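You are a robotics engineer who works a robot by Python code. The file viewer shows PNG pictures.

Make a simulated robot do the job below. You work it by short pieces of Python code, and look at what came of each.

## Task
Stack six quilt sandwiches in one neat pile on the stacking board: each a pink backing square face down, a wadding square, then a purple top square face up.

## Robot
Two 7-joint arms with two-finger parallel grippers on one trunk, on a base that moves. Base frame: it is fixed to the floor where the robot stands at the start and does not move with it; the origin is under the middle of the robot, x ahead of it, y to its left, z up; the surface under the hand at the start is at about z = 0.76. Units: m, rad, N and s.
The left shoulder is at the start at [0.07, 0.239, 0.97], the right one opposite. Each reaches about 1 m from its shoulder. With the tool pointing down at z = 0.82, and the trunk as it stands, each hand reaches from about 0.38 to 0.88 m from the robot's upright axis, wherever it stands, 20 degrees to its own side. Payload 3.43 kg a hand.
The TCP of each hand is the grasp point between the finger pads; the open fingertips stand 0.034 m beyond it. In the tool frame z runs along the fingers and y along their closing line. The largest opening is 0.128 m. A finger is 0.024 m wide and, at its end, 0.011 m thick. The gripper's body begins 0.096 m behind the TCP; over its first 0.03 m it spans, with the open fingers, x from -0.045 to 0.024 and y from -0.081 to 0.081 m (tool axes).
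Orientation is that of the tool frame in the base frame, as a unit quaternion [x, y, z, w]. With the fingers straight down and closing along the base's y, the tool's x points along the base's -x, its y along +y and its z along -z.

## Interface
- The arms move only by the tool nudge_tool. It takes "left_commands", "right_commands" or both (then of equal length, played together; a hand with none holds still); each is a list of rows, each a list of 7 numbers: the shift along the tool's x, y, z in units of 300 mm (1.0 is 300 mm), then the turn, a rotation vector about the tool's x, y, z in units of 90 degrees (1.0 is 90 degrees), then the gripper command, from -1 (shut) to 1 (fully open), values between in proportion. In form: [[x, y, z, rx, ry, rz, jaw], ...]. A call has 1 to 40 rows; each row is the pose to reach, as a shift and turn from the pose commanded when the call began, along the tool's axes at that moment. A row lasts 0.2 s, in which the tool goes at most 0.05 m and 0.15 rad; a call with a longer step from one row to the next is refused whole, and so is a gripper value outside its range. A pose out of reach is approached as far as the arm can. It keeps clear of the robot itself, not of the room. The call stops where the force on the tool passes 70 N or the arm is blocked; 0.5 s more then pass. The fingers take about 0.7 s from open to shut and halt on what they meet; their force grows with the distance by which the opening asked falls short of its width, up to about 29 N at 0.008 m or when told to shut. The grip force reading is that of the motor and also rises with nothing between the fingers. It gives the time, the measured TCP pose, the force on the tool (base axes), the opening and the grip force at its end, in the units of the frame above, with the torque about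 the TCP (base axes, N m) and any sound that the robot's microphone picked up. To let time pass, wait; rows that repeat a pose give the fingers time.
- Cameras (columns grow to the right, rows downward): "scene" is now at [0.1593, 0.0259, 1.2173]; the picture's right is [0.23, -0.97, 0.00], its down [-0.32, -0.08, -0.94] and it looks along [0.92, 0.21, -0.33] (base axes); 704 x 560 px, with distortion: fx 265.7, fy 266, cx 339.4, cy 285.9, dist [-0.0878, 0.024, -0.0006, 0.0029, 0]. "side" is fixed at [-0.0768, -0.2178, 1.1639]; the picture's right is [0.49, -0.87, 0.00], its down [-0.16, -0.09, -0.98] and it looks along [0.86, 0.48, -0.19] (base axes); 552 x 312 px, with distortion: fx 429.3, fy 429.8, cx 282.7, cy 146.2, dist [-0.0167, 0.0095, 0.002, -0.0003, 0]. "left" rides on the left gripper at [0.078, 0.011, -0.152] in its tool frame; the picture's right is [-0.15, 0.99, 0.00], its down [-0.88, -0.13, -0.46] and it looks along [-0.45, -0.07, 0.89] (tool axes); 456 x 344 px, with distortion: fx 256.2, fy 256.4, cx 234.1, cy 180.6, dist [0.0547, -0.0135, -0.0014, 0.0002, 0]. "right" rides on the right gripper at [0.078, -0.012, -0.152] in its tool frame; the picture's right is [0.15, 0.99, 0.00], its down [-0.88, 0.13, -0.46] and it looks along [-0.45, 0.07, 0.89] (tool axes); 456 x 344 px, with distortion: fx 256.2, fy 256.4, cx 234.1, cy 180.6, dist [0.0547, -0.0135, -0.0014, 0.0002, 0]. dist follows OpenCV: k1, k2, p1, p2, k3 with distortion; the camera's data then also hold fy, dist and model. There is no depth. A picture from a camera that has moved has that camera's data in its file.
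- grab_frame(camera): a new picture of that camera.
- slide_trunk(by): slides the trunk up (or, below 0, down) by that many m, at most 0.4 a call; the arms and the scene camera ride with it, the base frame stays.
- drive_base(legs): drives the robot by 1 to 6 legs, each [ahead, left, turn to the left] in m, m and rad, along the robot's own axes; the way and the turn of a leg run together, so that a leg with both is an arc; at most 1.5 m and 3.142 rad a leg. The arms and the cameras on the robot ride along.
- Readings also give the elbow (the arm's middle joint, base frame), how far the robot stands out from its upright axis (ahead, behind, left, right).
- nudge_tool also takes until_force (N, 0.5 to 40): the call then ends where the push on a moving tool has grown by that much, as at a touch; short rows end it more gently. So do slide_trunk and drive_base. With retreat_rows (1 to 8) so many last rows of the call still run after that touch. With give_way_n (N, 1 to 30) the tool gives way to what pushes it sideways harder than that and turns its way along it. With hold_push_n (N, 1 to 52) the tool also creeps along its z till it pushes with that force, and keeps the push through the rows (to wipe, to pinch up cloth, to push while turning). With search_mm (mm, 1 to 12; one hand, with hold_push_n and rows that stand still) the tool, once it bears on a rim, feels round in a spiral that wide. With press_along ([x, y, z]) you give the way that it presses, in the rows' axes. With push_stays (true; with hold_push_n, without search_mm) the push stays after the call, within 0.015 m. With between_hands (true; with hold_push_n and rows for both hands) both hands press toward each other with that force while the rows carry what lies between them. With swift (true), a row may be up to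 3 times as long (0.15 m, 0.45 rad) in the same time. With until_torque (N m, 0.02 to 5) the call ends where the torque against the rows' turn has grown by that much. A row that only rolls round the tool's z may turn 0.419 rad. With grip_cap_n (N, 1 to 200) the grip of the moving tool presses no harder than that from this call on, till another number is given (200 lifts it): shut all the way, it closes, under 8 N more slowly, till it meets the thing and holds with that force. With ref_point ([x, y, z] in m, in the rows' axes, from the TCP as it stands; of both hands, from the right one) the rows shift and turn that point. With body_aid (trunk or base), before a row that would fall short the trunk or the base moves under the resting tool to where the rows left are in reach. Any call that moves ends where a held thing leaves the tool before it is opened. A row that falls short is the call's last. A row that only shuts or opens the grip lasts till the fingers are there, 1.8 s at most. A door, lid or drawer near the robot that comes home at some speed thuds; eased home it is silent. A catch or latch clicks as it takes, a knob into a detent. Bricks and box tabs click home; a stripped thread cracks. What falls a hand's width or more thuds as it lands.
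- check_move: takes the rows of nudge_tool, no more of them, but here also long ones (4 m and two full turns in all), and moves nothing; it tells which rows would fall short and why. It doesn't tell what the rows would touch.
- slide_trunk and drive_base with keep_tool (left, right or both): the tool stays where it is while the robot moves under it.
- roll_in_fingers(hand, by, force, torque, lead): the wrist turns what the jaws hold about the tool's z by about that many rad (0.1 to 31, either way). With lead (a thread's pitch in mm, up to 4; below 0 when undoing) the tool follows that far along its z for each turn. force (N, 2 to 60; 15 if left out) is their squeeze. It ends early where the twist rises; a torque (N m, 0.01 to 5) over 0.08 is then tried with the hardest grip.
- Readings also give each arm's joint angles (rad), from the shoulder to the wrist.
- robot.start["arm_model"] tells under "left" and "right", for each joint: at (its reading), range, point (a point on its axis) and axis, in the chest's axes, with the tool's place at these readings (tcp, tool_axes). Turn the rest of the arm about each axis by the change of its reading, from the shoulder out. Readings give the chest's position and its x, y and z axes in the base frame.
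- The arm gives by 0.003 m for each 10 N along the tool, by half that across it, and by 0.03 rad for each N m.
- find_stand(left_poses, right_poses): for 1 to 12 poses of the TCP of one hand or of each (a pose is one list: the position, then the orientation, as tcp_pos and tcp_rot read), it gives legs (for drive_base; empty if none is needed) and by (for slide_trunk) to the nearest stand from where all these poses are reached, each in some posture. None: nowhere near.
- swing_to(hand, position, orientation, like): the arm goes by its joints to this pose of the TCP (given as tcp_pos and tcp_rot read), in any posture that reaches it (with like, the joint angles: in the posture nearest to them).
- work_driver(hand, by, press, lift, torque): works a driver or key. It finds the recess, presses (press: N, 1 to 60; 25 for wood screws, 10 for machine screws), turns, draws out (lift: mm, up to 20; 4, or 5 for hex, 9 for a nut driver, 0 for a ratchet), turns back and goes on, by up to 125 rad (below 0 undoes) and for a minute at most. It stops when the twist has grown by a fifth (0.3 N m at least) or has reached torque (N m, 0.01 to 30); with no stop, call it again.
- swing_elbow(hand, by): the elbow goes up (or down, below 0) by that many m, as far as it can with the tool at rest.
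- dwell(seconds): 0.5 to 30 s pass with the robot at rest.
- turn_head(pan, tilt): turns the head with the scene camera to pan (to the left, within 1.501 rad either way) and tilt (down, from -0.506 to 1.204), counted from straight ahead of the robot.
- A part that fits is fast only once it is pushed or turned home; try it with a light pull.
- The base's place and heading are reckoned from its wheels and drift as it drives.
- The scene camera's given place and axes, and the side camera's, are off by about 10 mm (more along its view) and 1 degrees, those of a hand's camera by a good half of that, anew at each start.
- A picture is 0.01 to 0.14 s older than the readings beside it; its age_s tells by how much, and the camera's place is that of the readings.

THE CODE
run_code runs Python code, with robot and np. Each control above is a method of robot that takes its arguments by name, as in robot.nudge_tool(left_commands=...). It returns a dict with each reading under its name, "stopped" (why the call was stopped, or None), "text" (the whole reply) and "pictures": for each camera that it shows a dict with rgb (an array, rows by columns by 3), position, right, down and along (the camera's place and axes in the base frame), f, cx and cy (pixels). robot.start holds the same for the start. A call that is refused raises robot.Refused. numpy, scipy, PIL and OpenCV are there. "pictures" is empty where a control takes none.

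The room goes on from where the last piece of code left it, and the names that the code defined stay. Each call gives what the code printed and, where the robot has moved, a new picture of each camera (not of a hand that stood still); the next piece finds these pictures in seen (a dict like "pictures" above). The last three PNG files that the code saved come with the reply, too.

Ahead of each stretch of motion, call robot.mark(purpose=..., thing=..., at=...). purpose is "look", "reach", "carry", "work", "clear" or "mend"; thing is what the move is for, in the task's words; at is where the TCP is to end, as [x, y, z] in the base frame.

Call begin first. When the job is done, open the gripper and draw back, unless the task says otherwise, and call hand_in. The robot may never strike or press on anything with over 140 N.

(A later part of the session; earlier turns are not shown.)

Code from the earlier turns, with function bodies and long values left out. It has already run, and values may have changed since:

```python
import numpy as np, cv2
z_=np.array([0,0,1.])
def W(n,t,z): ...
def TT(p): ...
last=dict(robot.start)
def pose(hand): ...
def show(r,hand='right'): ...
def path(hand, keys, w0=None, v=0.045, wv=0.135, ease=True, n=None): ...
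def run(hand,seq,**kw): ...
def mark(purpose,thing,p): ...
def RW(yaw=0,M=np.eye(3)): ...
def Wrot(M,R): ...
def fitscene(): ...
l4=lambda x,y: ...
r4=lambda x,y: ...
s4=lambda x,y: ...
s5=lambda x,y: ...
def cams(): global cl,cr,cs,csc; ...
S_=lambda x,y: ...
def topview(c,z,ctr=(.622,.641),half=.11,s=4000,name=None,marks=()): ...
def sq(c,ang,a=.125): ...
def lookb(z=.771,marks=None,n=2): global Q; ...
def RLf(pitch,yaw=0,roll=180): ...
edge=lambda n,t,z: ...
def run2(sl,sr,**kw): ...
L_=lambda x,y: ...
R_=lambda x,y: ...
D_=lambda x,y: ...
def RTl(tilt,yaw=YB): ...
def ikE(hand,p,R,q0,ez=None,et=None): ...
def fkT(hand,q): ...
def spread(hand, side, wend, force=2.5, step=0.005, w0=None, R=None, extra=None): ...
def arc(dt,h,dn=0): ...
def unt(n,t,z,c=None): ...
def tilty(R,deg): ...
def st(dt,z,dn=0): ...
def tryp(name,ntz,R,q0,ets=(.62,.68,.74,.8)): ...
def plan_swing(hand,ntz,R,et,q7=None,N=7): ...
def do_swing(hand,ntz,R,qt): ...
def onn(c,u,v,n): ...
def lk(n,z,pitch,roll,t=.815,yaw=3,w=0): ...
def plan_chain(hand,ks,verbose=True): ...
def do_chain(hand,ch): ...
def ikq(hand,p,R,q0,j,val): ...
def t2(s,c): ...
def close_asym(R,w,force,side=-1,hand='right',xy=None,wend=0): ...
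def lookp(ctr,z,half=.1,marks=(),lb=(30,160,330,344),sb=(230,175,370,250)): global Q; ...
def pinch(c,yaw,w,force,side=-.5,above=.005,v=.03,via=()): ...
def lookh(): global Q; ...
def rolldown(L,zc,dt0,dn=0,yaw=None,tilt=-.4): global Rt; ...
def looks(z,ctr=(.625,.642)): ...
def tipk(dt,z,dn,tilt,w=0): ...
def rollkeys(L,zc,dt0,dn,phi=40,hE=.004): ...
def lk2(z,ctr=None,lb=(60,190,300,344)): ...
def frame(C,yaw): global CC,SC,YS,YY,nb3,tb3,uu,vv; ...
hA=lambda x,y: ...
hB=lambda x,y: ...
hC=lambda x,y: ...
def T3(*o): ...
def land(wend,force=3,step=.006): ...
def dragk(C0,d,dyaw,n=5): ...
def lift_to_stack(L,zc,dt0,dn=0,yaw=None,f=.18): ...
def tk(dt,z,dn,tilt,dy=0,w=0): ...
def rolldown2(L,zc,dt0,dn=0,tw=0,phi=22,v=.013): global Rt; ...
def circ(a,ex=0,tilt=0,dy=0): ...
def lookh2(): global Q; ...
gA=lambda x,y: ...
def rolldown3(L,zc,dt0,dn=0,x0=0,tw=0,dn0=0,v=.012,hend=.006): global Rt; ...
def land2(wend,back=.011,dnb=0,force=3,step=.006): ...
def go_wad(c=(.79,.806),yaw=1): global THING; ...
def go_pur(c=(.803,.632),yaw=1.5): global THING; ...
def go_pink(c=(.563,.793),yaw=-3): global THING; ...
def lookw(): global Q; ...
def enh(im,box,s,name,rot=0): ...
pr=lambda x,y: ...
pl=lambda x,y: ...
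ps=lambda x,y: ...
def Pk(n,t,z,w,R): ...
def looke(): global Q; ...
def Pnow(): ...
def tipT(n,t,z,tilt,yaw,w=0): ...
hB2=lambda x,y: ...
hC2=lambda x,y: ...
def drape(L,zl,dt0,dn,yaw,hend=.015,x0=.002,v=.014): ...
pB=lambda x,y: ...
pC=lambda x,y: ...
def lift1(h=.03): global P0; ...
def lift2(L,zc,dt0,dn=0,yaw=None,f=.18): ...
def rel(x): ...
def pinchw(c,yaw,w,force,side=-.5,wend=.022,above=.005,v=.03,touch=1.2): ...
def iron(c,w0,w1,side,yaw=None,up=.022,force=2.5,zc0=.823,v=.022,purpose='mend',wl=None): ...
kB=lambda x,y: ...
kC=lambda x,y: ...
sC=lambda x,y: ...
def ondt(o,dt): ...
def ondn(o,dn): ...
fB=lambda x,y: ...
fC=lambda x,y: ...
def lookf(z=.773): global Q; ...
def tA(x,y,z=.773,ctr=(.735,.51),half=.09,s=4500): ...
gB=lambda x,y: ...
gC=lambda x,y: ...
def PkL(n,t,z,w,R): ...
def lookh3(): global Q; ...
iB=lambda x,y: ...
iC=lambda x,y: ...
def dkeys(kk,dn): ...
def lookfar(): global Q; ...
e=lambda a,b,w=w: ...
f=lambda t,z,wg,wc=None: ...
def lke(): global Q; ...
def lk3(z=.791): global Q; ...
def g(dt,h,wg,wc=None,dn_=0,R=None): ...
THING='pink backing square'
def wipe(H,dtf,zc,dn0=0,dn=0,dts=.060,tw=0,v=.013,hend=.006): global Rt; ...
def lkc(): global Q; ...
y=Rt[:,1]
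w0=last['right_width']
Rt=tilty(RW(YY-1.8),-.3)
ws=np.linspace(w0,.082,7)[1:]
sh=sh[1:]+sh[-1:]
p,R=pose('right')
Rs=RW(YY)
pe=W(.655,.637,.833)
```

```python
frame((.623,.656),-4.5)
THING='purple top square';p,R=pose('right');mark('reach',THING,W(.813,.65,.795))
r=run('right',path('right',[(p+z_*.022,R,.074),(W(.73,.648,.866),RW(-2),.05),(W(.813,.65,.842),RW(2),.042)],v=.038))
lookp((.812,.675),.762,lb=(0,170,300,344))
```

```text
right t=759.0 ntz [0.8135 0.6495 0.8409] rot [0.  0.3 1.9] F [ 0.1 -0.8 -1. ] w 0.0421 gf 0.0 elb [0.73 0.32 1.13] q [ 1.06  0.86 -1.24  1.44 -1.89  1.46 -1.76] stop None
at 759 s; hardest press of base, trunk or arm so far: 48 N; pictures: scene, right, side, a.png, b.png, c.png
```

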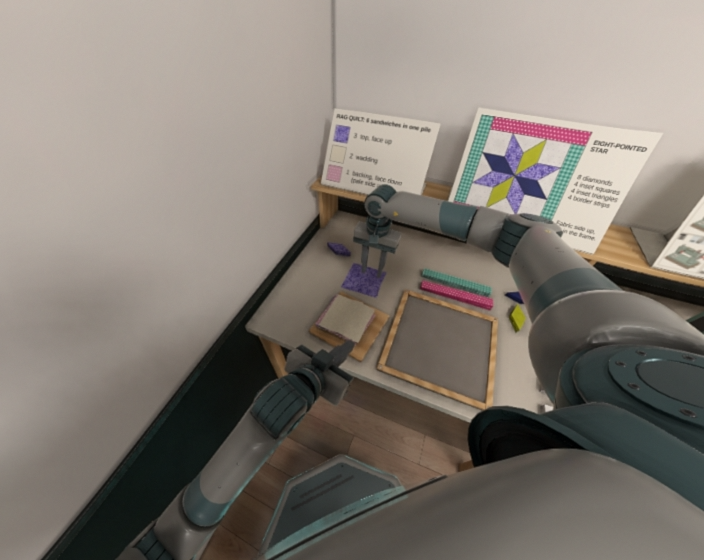

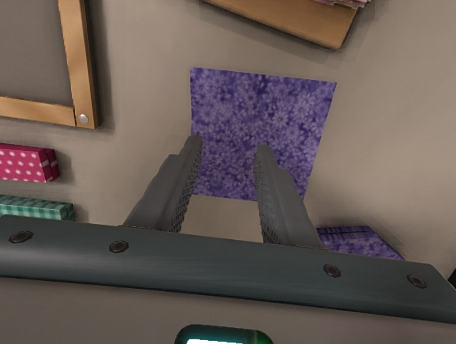

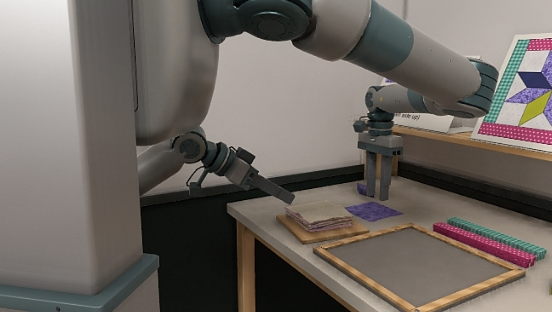

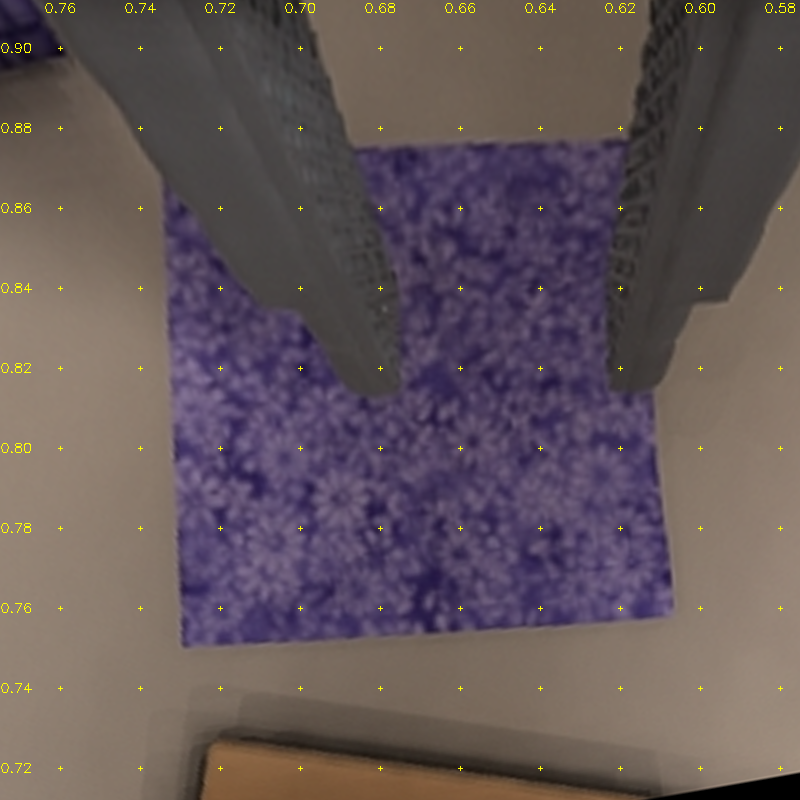

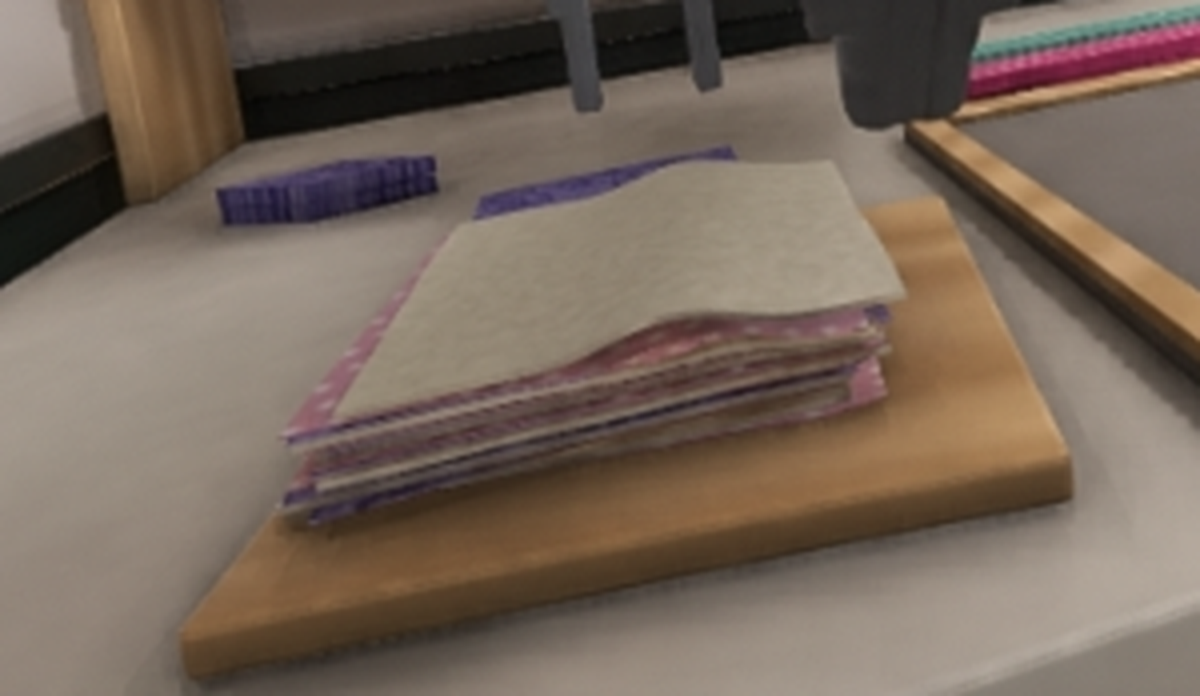

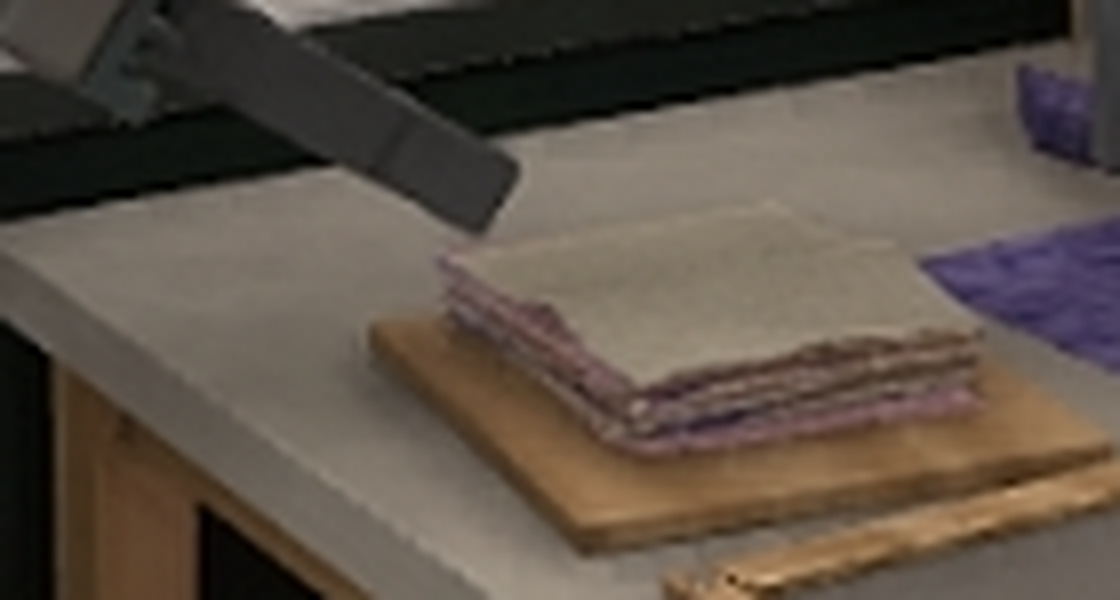

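```python
zc=.8345;L=.078
mark('reach',THING,W(.8155,.6452,.795))
r=pinch((.8155,.6452,.795),2.6,.042,2.6)
assert .0012<last['right_width']<.004
r=lift_to_stack(.080,zc,.072,0,YY);lookh()
```

```text
right t=760.2 ntz [0.8161 0.646  0.7996] rot [0.3 0.1 2.7] F [-0.6  0.2  0.1] w 0.0421 gf 0.0 elb [0.72 0.33 1.11] q [ 1.01  0.84 -1.25  1.38 -1.92  1.38 -1.8 ] stop None
right t=761.3 ntz [0.8136 0.6453 0.7958] rot [-0.1 -0.1  2.7] F [-0.4  0.1  0.5] w 0.0421 gf 0.1 elb [0.72 0.33 1.11] q [ 1.    0.83 -1.26  1.37 -1.92  1.38 -1.8 ] stop stopped in row 1 (right hand): the force on the tool changed by as much as was asked; the commanded pose now lies on the row's line, as far along as the tool got
right t=763.5 ntz [0.8174 0.6549 0.7955] rot [ 0.  -0.1  2.3] F [ 0.  -1.2  1.7] w 0.0022 gf 29.2 elb [0.72 0.34 1.11] q [ 1.01  0.81 -1.26  1.34 -1.92  1.38 -1.8 ] stop None
right t=766.4 ntz [0.6301 0.7281 0.9264] rot [-0.3  0.3 -4.3] F [-0.3 -0.1 -0.3] w 0.0022 gf 28.3 elb [0.72 0.4  1.13] q [ 1.15  0.68 -1.24  1.82 -1.87  1.7  -1.12] stop None
at 766 s; hardest press of base, trunk or arm so far: 48 N; pictures: scene, right, side, a.png, b.png, c.png
```

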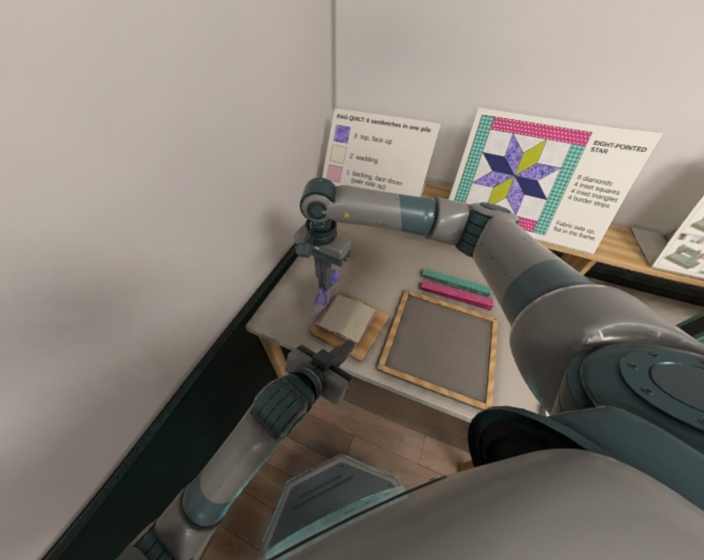

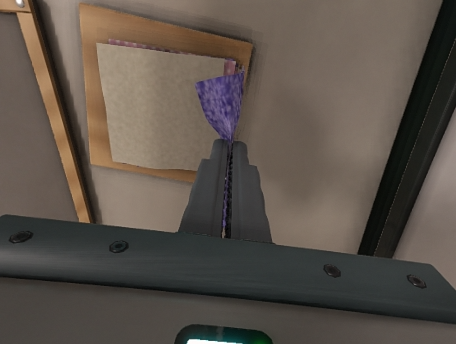

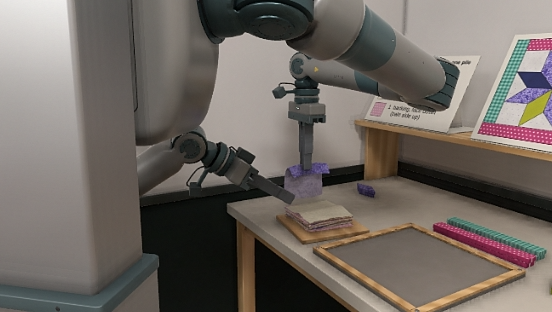

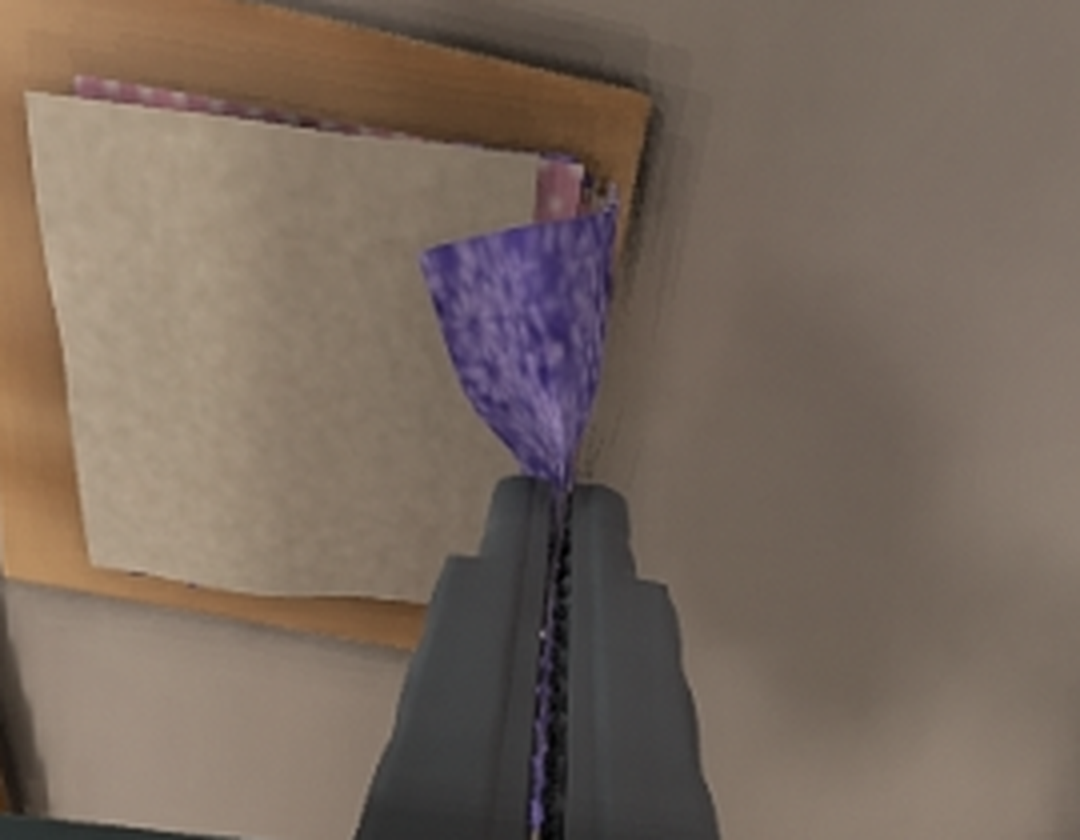

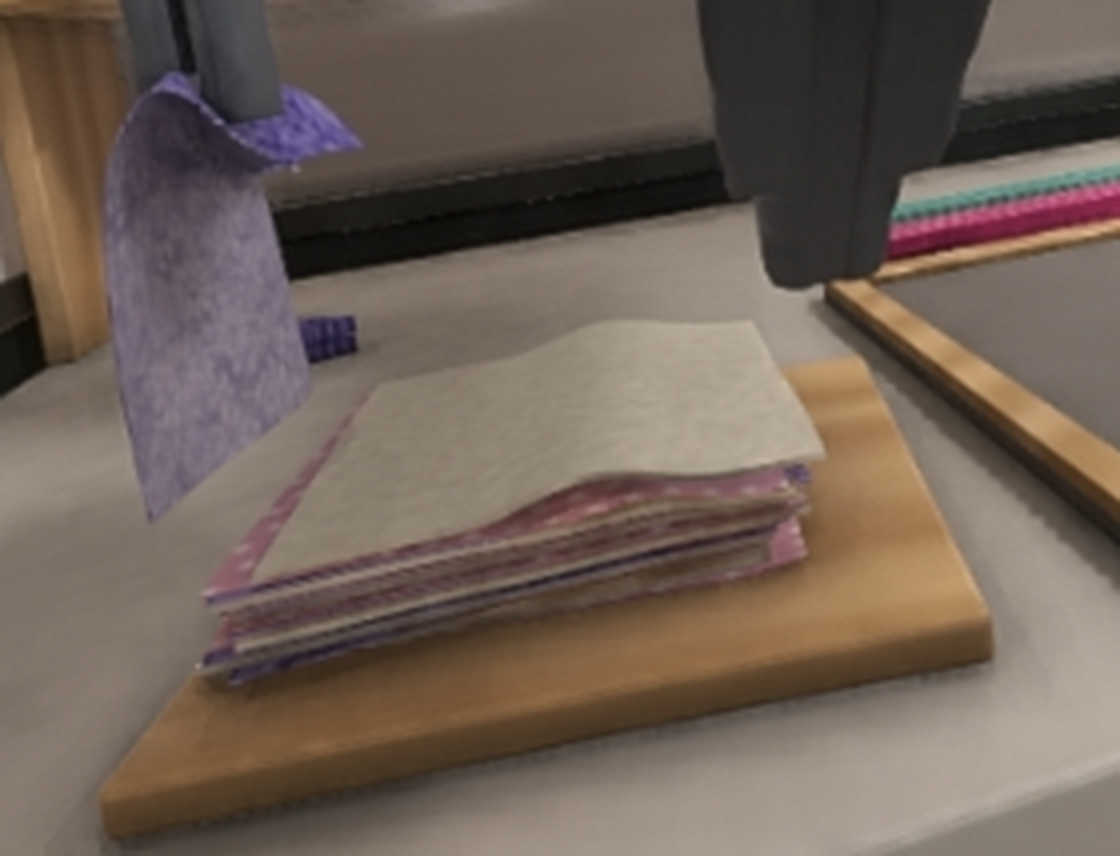

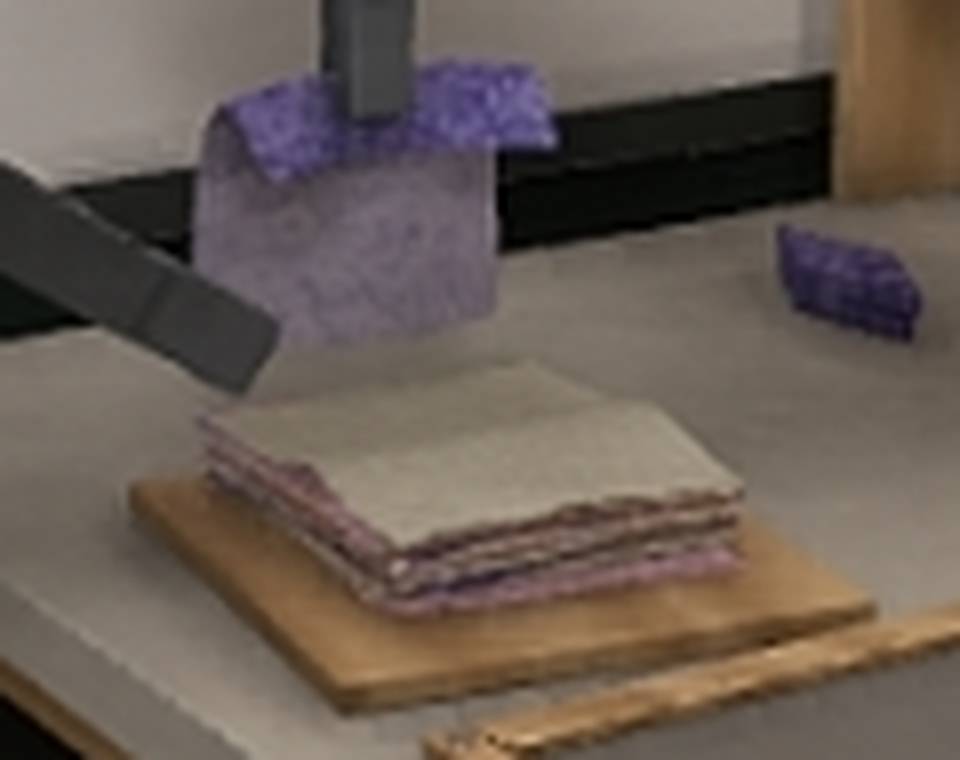

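```python
print('bottom near',rel(T3(hA(617,190),hB(151,522))))
print('bottom far',rel(T3(hB(312,392),hC(494,313))))
print('flap near',rel(T3(hA(420,254),hB(297,168),hC(280,183))))
print('flap far',rel(T3(hB(363,146),hC(557,146))))
print('wad NL',rel(T3(hA(540,155),hB(253,578),hC(222,420))))
print('wad NR',rel(T3(hA(26,92),hB(824,456),hC(400,545))))
print('wad FR',rel(T3(hA(92,565),hB(753,322),hC(742,485))))
print('wad FL',rel(T3(hB(375,385),hC(527,362))))
print('pink NL',rel(T3(hA(582,166),hB(204,597),hC(198,420))))
print('ridge near',rel(T3(hA(290,122),hB(600,472),hC(305,458))))
print('tip',rel(TT(pose('right')[0])-z_*.034))
for x,y in [(280,347),(350,342),(440,328),(494,313)]:
    print(x,y,[rel(ondt(hC(x,y),d)) for d in (.072,.080)])
for x,y in [(340,153),(380,150),(430,150)]:
    print(x,y,[rel(ondt(hC(x,y),d)) for d in (.060,.068)])
```

```text
[0.5689 0.7352 0.8138] [0.0016, 0.0016]
bottom near (np.float64(-0.0602), np.float64(0.0747), np.float64(0.8138))
[0.6863 0.7329 0.8072] [0.003, 0.003]
bottom far (np.float64(0.057), np.float64(0.0816), np.float64(0.8072))
[0.5792 0.6974 0.8816] [0.0026, 0.0016, 0.0016]
flap near (np.float64(-0.0469), np.float64(0.0378), np.float64(0.8816))
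[0.6925 0.7044 0.878 ] [0.0025, 0.0025]
flap far (np.float64(0.0655), np.float64(0.0537), np.float64(0.878))
[0.565  0.7159 0.7985] [0.0032, 0.0006, 0.0028]
wad NL (np.float64(-0.0625), np.float64(0.0552), np.float64(0.7985))
[0.5583 0.5925 0.7972] [0.0027, 0.002, 0.0011]
wad NR (np.float64(-0.0596), np.float64(-0.0684), np.float64(0.7972))
[0.6808 0.588  0.7957] [0.0024, 0.003, 0.002]
wad FR (np.float64(0.063), np.float64(-0.0633), np.float64(0.7957))
[0.6867 0.7132 0.8001] [0.002, 0.002]
wad FL (np.float64(0.0591), np.float64(0.062), np.float64(0.8001))
[0.565  0.7266 0.7962] [0.0017, 0.0017, 0.0005]
pink NL (np.float64(-0.0634), np.float64(0.0659), np.float64(0.7962))
[0.5604 0.65   0.8048] [0.0087, 0.0087, 0.0019]
ridge near (np.float64(-0.062), np.float64(-0.0109), np.float64(0.8048))
tip (np.float64(0.0014), np.float64(0.0725), np.float64(0.8924))
280 347 [(np.float64(-0.03), np.float64(0.072), np.float64(0.814)), (np.float64(-0.0262), np.float64(0.08), np.float64(0.8112))]
350 342 [(np.float64(-0.0038), np.float64(0.072), np.float64(0.8118)), (np.float64(0.0002), np.float64(0.08), np.float64(0.8089))]
440 328 [(np.float64(0.0306), np.float64(0.072), np.float64(0.8116)), (np.float64(0.0349), np.float64(0.08), np.float64(0.8087))]
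494 313 [(np.float64(0.0517), np.float64(0.072), np.float64(0.8138)), (np.float64(0.0562), np.float64(0.08), np.float64(0.811))]
340 153 [(np.float64(-0.0126), np.float64(0.06), np.float64(0.8815)), (np.float64(-0.0086), np.float64(0.068), np.float64(0.8792))]
380 150 [(np.float64(0.0022), np.float64(0.06), np.float64(0.8807)), (np.float64(0.0063), np.float64(0.068), np.float64(0.8783))]
430 150 [(np.float64(0.0209), np.float64(0.06), np.float64(0.8783)), (np.float64(0.0252), np.float64(0.068), np.float64(0.8759))]
at 766 s; hardest press of base, trunk or arm so far: 48 N; pictures: none, as the robot has not moved
```

```python
zc=.8345;zs=zc-.034;Rt=tilty(RW(YY),-.4)
kk=[(.072,.082),(.064,.073),(.044,.067),(.026,.055),(.011,.041),(-.002,.029),(-.008,.022)]
mark('carry',THING,st(-.004,zc,.001))
r=run('right',path('right',[tk(x,zs+h,.0015,0) for x,h in kk],w0=0,v=.013,wv=.07));lkc()
```

```text
right t=768.9 ntz [0.6232 0.6482 0.8559] rot [ 0.5 -0.2 -4.5] F [0.1 0.3 0.6] w 0.0022 gf 28.8 elb [0.72 0.32 1.11] q [ 0.99  0.84 -1.28  1.98 -1.99  1.57 -1.1 ] stop None
at 769 s; hardest press of base, trunk or arm so far: 48 N; pictures: scene, right, side, a.png, b.png, c.png
```

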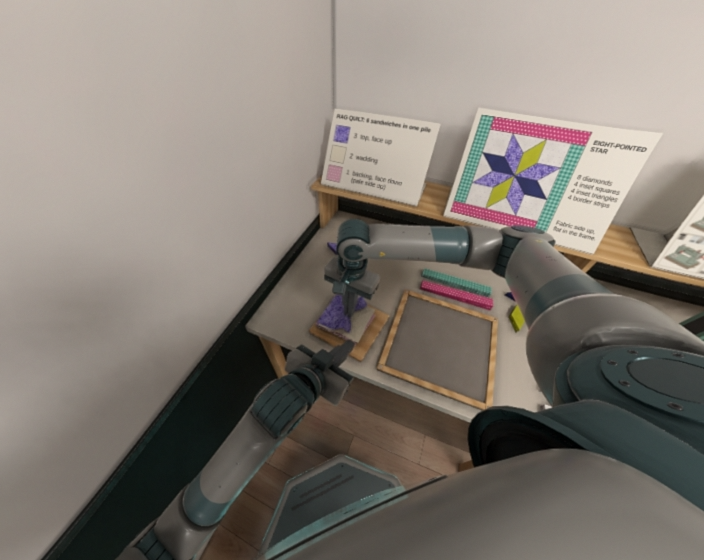

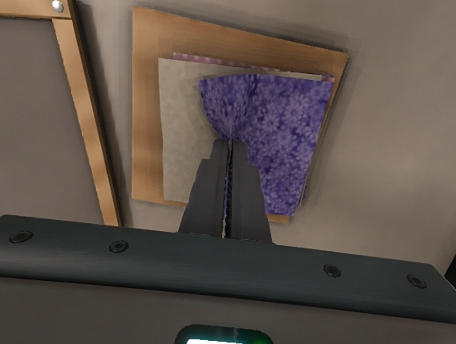

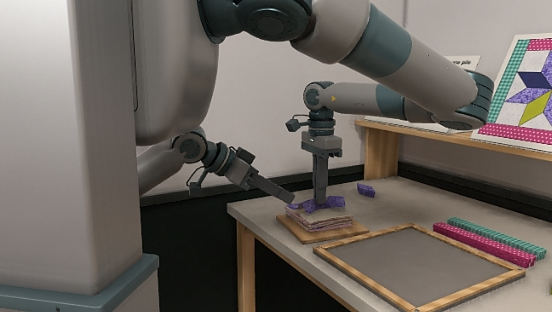

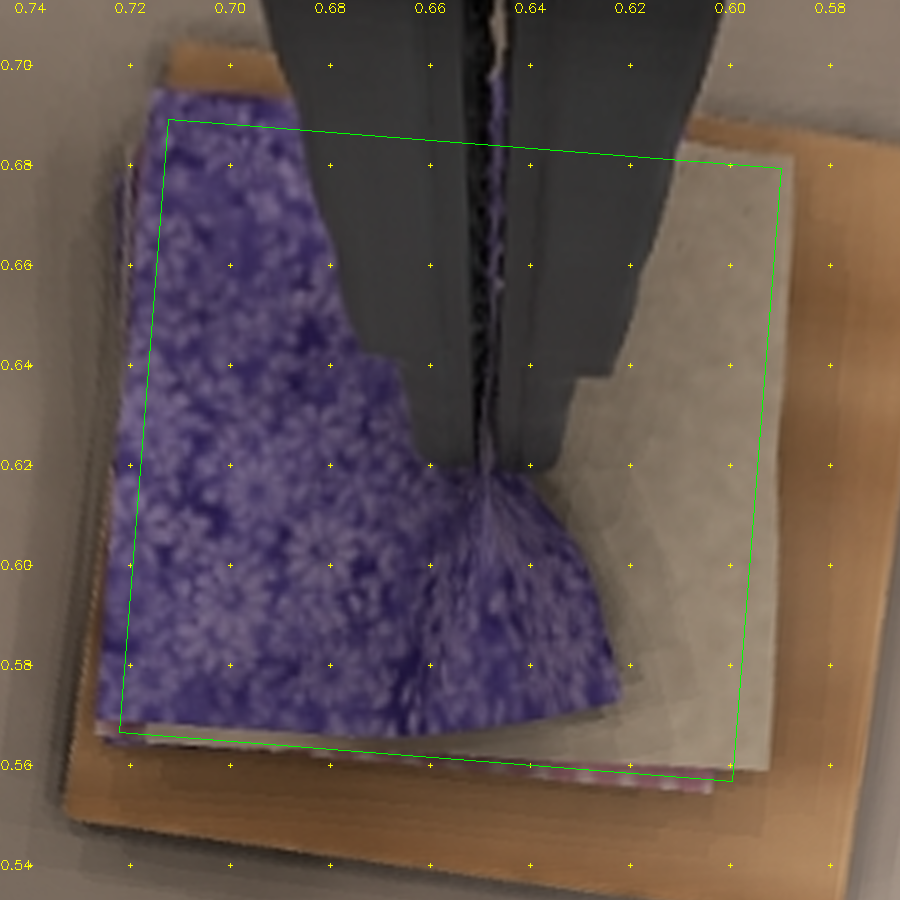

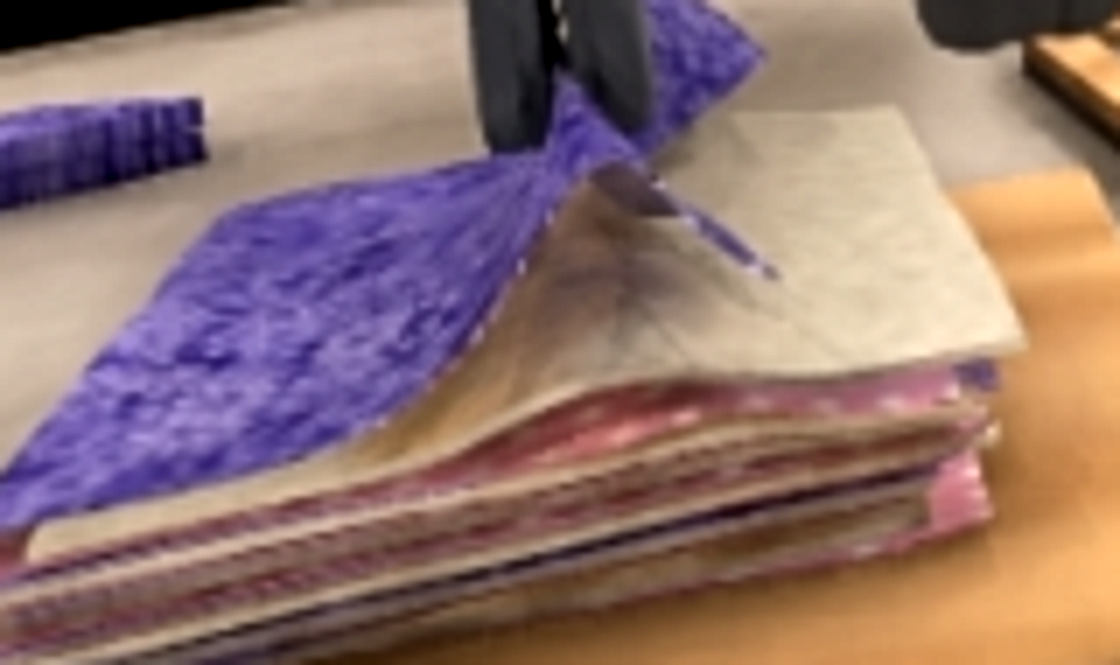

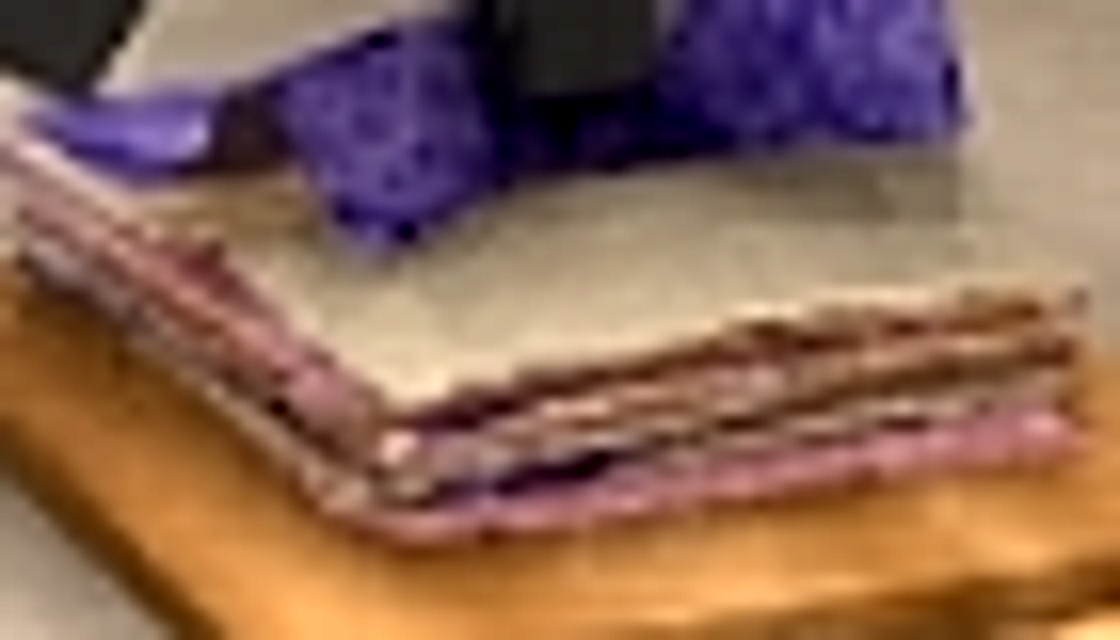

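```python
kk=[(-.012,.0215,-.0005),(-.0155,.021,-.002),(-.016,.018,-.002),(-.015,.014,-.002),(-.012,.010,-.002),(-.009,.006,-.002)]
r=run('right',[tk(x,zs+h,d,0) for x,h,d in kk]);lkc()
```

```text
right t=770.6 ntz [0.6199 0.6464 0.8414] rot [-0.3  0.  -4.5] F [ 0.3 -0.1  2.1] w 0.0022 gf 29.3 elb [0.72 0.32 1.1 ] q [ 0.97  0.83 -1.29  1.97 -2.    1.56 -1.1 ] stop None
at 771 s; hardest press of base, trunk or arm so far: 48 N; pictures: scene, right, side, a.png, b.png, c.png
```

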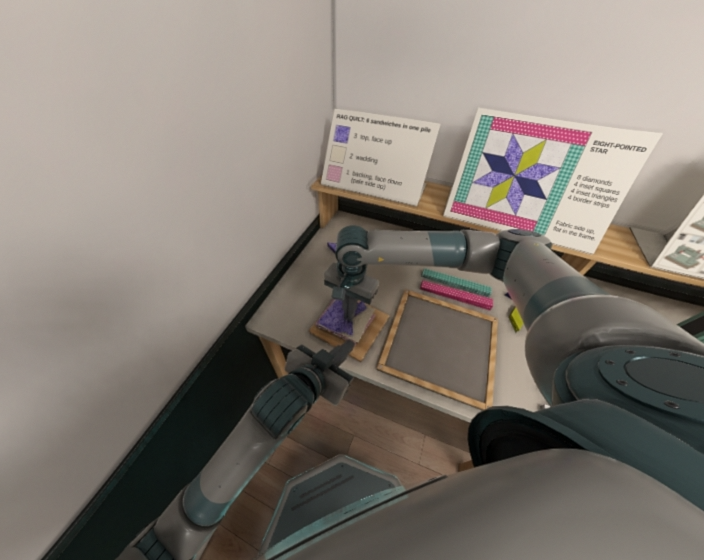

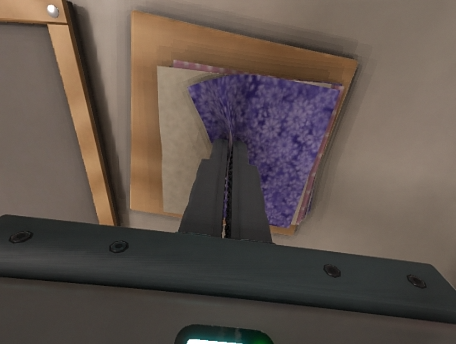

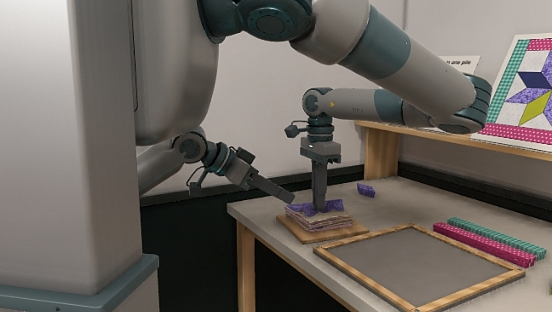

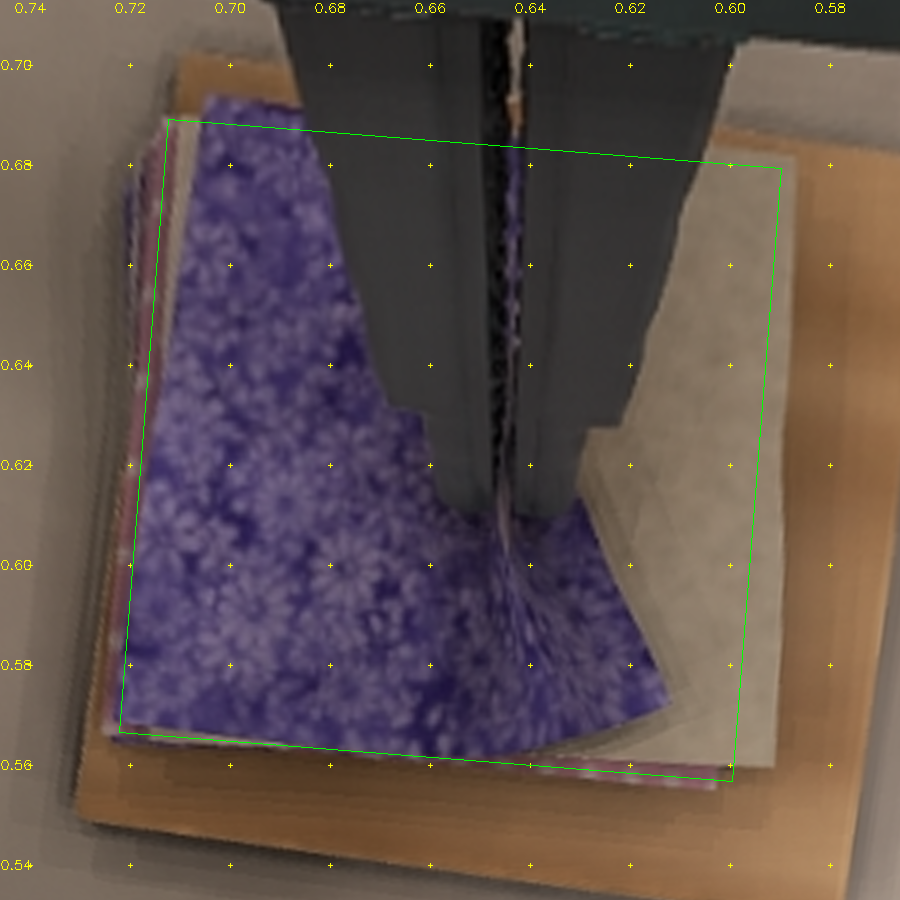

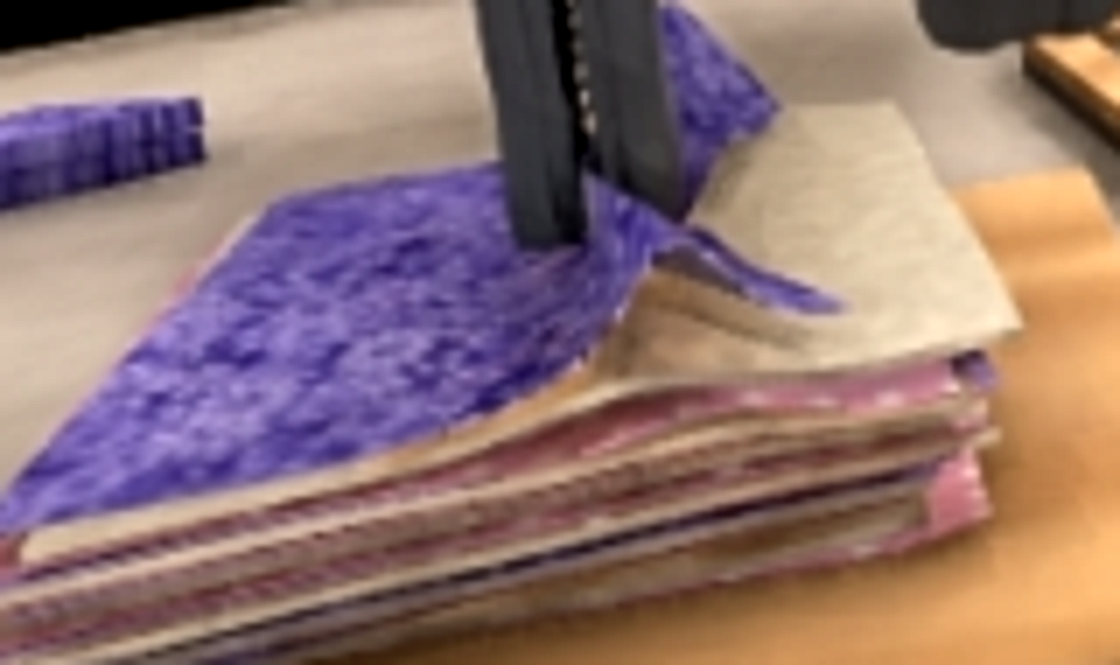

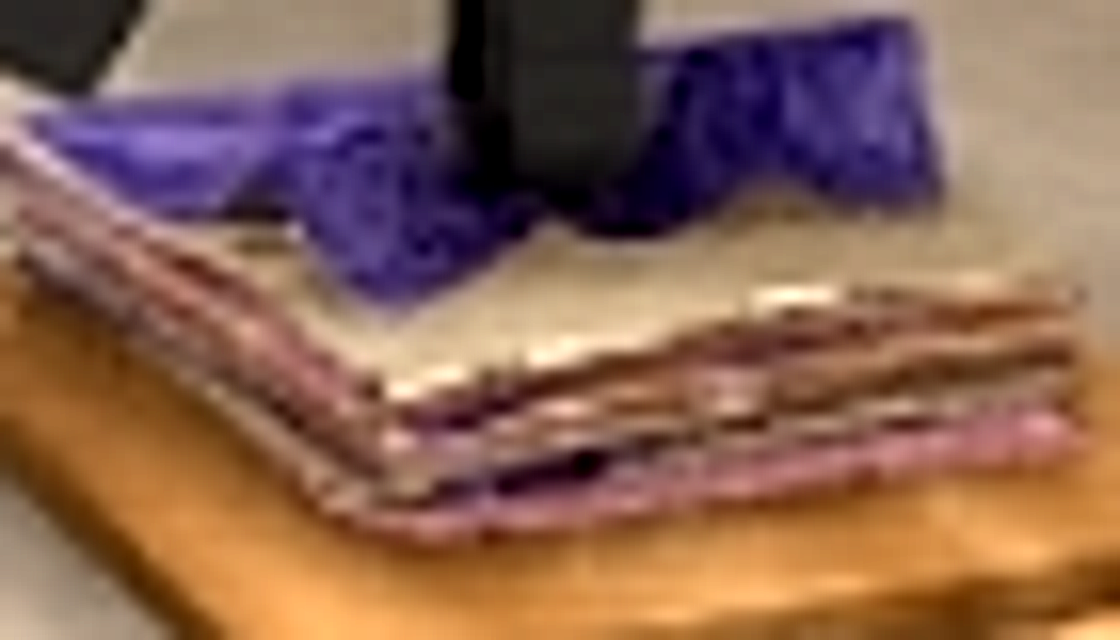

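```python
import inspect
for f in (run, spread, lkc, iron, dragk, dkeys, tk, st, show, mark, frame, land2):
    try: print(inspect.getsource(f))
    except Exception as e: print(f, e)
show()
lkc()
```

```text
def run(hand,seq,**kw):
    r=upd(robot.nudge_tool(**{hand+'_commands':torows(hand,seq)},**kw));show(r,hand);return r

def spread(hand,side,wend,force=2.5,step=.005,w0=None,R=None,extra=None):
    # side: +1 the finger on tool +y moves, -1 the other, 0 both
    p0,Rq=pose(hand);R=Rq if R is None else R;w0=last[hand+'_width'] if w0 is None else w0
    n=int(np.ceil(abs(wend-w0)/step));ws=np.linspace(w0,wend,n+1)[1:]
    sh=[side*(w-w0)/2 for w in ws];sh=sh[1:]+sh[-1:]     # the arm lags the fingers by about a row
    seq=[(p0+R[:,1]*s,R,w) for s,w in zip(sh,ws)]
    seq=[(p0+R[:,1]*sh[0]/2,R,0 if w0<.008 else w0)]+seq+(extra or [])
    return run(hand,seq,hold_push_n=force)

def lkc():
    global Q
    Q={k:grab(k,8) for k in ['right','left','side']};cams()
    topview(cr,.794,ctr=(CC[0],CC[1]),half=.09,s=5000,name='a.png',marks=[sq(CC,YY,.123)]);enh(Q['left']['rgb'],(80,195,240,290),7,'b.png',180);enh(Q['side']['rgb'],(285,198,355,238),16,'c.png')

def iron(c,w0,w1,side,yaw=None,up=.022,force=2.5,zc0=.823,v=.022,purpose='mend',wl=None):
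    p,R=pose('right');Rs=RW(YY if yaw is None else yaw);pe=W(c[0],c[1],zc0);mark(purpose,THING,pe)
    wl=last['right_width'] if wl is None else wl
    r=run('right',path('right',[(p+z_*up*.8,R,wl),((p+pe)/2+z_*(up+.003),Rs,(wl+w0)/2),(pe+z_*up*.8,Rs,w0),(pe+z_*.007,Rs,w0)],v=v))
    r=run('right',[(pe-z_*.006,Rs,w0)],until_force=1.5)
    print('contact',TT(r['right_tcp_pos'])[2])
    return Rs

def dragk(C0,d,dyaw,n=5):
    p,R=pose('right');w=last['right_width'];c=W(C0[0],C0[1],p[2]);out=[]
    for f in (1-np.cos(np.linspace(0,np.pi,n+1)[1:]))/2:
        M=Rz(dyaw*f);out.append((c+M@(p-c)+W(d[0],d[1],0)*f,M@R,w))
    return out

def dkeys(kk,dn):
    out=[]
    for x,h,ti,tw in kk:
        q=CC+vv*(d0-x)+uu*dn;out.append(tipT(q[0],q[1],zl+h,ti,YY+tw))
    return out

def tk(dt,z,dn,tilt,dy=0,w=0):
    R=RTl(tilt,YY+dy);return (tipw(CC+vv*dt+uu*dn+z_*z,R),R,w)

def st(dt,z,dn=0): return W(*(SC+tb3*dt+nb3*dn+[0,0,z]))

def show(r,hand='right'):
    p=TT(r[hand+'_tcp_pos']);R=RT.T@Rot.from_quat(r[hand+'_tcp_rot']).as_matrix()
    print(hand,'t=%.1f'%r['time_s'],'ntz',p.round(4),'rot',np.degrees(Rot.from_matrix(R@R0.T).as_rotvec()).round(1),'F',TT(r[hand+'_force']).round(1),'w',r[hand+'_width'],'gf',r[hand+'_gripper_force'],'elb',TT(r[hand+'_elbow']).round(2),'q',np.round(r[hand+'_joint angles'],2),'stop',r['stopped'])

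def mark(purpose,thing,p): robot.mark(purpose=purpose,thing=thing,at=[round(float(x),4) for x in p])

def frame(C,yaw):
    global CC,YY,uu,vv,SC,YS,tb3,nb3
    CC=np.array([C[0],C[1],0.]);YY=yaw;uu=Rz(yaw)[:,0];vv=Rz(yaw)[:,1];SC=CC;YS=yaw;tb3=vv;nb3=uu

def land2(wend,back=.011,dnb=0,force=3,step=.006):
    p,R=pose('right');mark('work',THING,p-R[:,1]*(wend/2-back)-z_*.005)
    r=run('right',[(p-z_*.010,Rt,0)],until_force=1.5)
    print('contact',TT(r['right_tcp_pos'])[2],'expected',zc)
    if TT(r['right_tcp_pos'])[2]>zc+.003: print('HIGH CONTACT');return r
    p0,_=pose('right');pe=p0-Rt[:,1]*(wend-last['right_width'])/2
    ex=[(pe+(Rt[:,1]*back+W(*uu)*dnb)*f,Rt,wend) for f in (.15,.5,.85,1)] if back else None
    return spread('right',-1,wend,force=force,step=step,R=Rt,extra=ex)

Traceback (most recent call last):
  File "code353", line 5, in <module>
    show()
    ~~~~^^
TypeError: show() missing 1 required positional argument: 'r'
at 771 s; hardest press of base, trunk or arm so far: 48 N; pictures: none, as the robot has not moved
```

```python
show(last)
lkc()
```

```text
right t=770.6 ntz [0.6199 0.6464 0.8414] rot [-0.3  0.  -4.5] F [ 0.3 -0.1  2.1] w 0.0022 gf 29.3 elb [0.72 0.32 1.1 ] q [ 0.97  0.83 -1.29  1.97 -2.    1.56 -1.1 ] stop None
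at 771 s; hardest press of base, trunk or arm so far: 48 N; pictures: a.png, b.png, c.png
```

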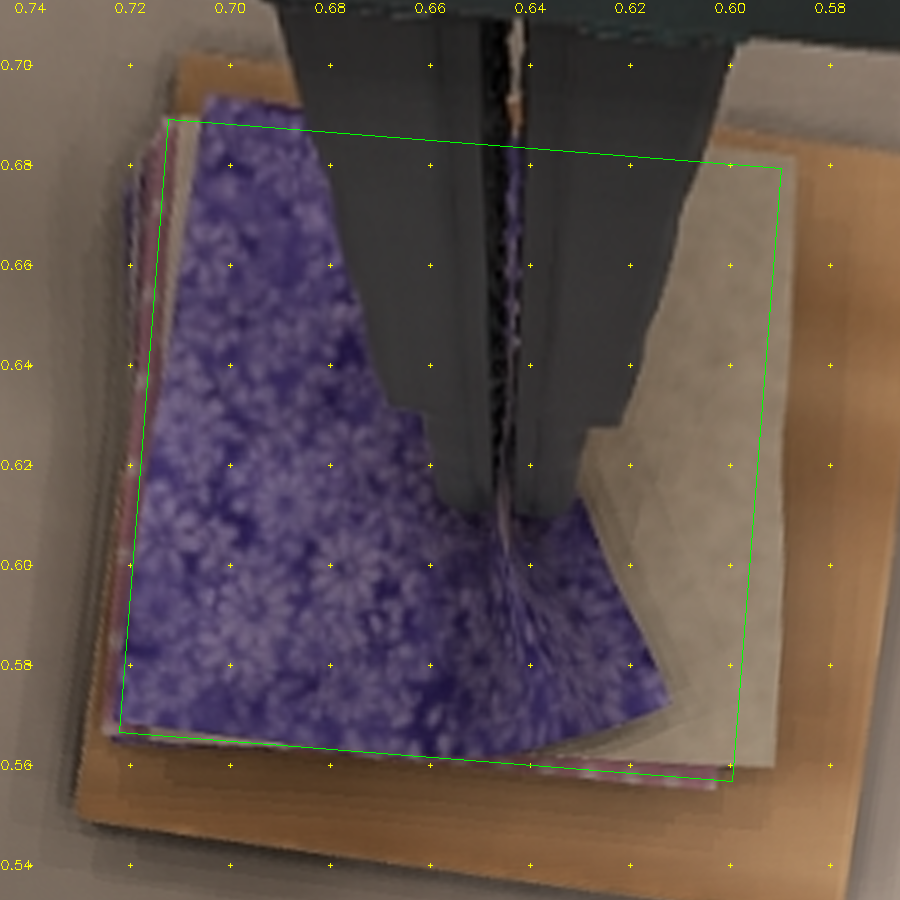

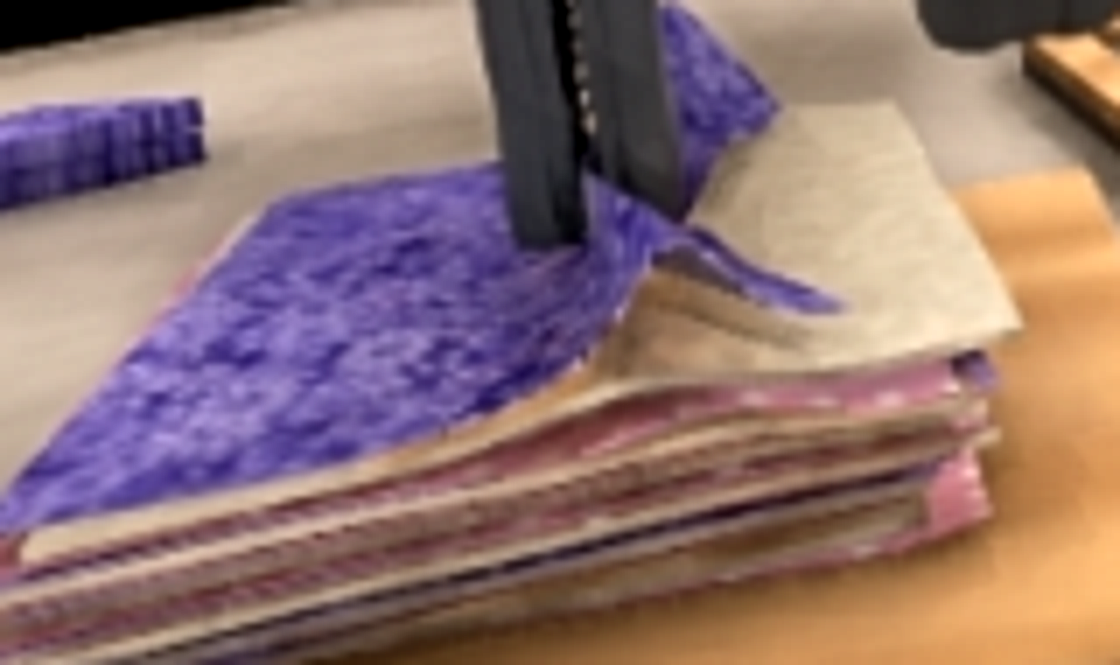

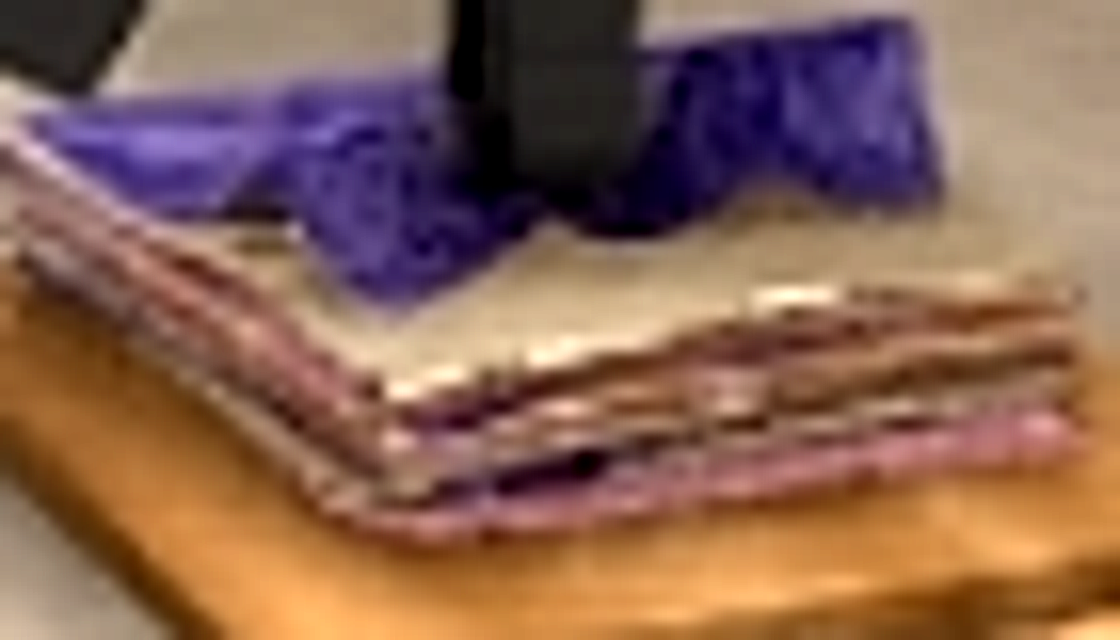

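```python
p,R=pose('right')
pe=p+W(*vv)*.006-z_*.002
mark('carry',THING,pe)
r=run('right',[(p+W(*vv)*a-z_*b,Rt,0) for a,b in [(.002,0),(.0045,.0005),(.006,.002)]])
lkc()
```

```text
right t=771.8 ntz [0.6193 0.6536 0.8399] rot [-0.1  0.1 -4.5] F [ 0.5  0.5 -0.2] w 0.0022 gf 29.0 elb [0.72 0.33 1.09] q [ 0.97  0.82 -1.3   1.95 -2.    1.56 -1.1 ] stop None
at 772 s; hardest press of base, trunk or arm so far: 48 N; pictures: scene, right, side, a.png, b.png, c.png
```

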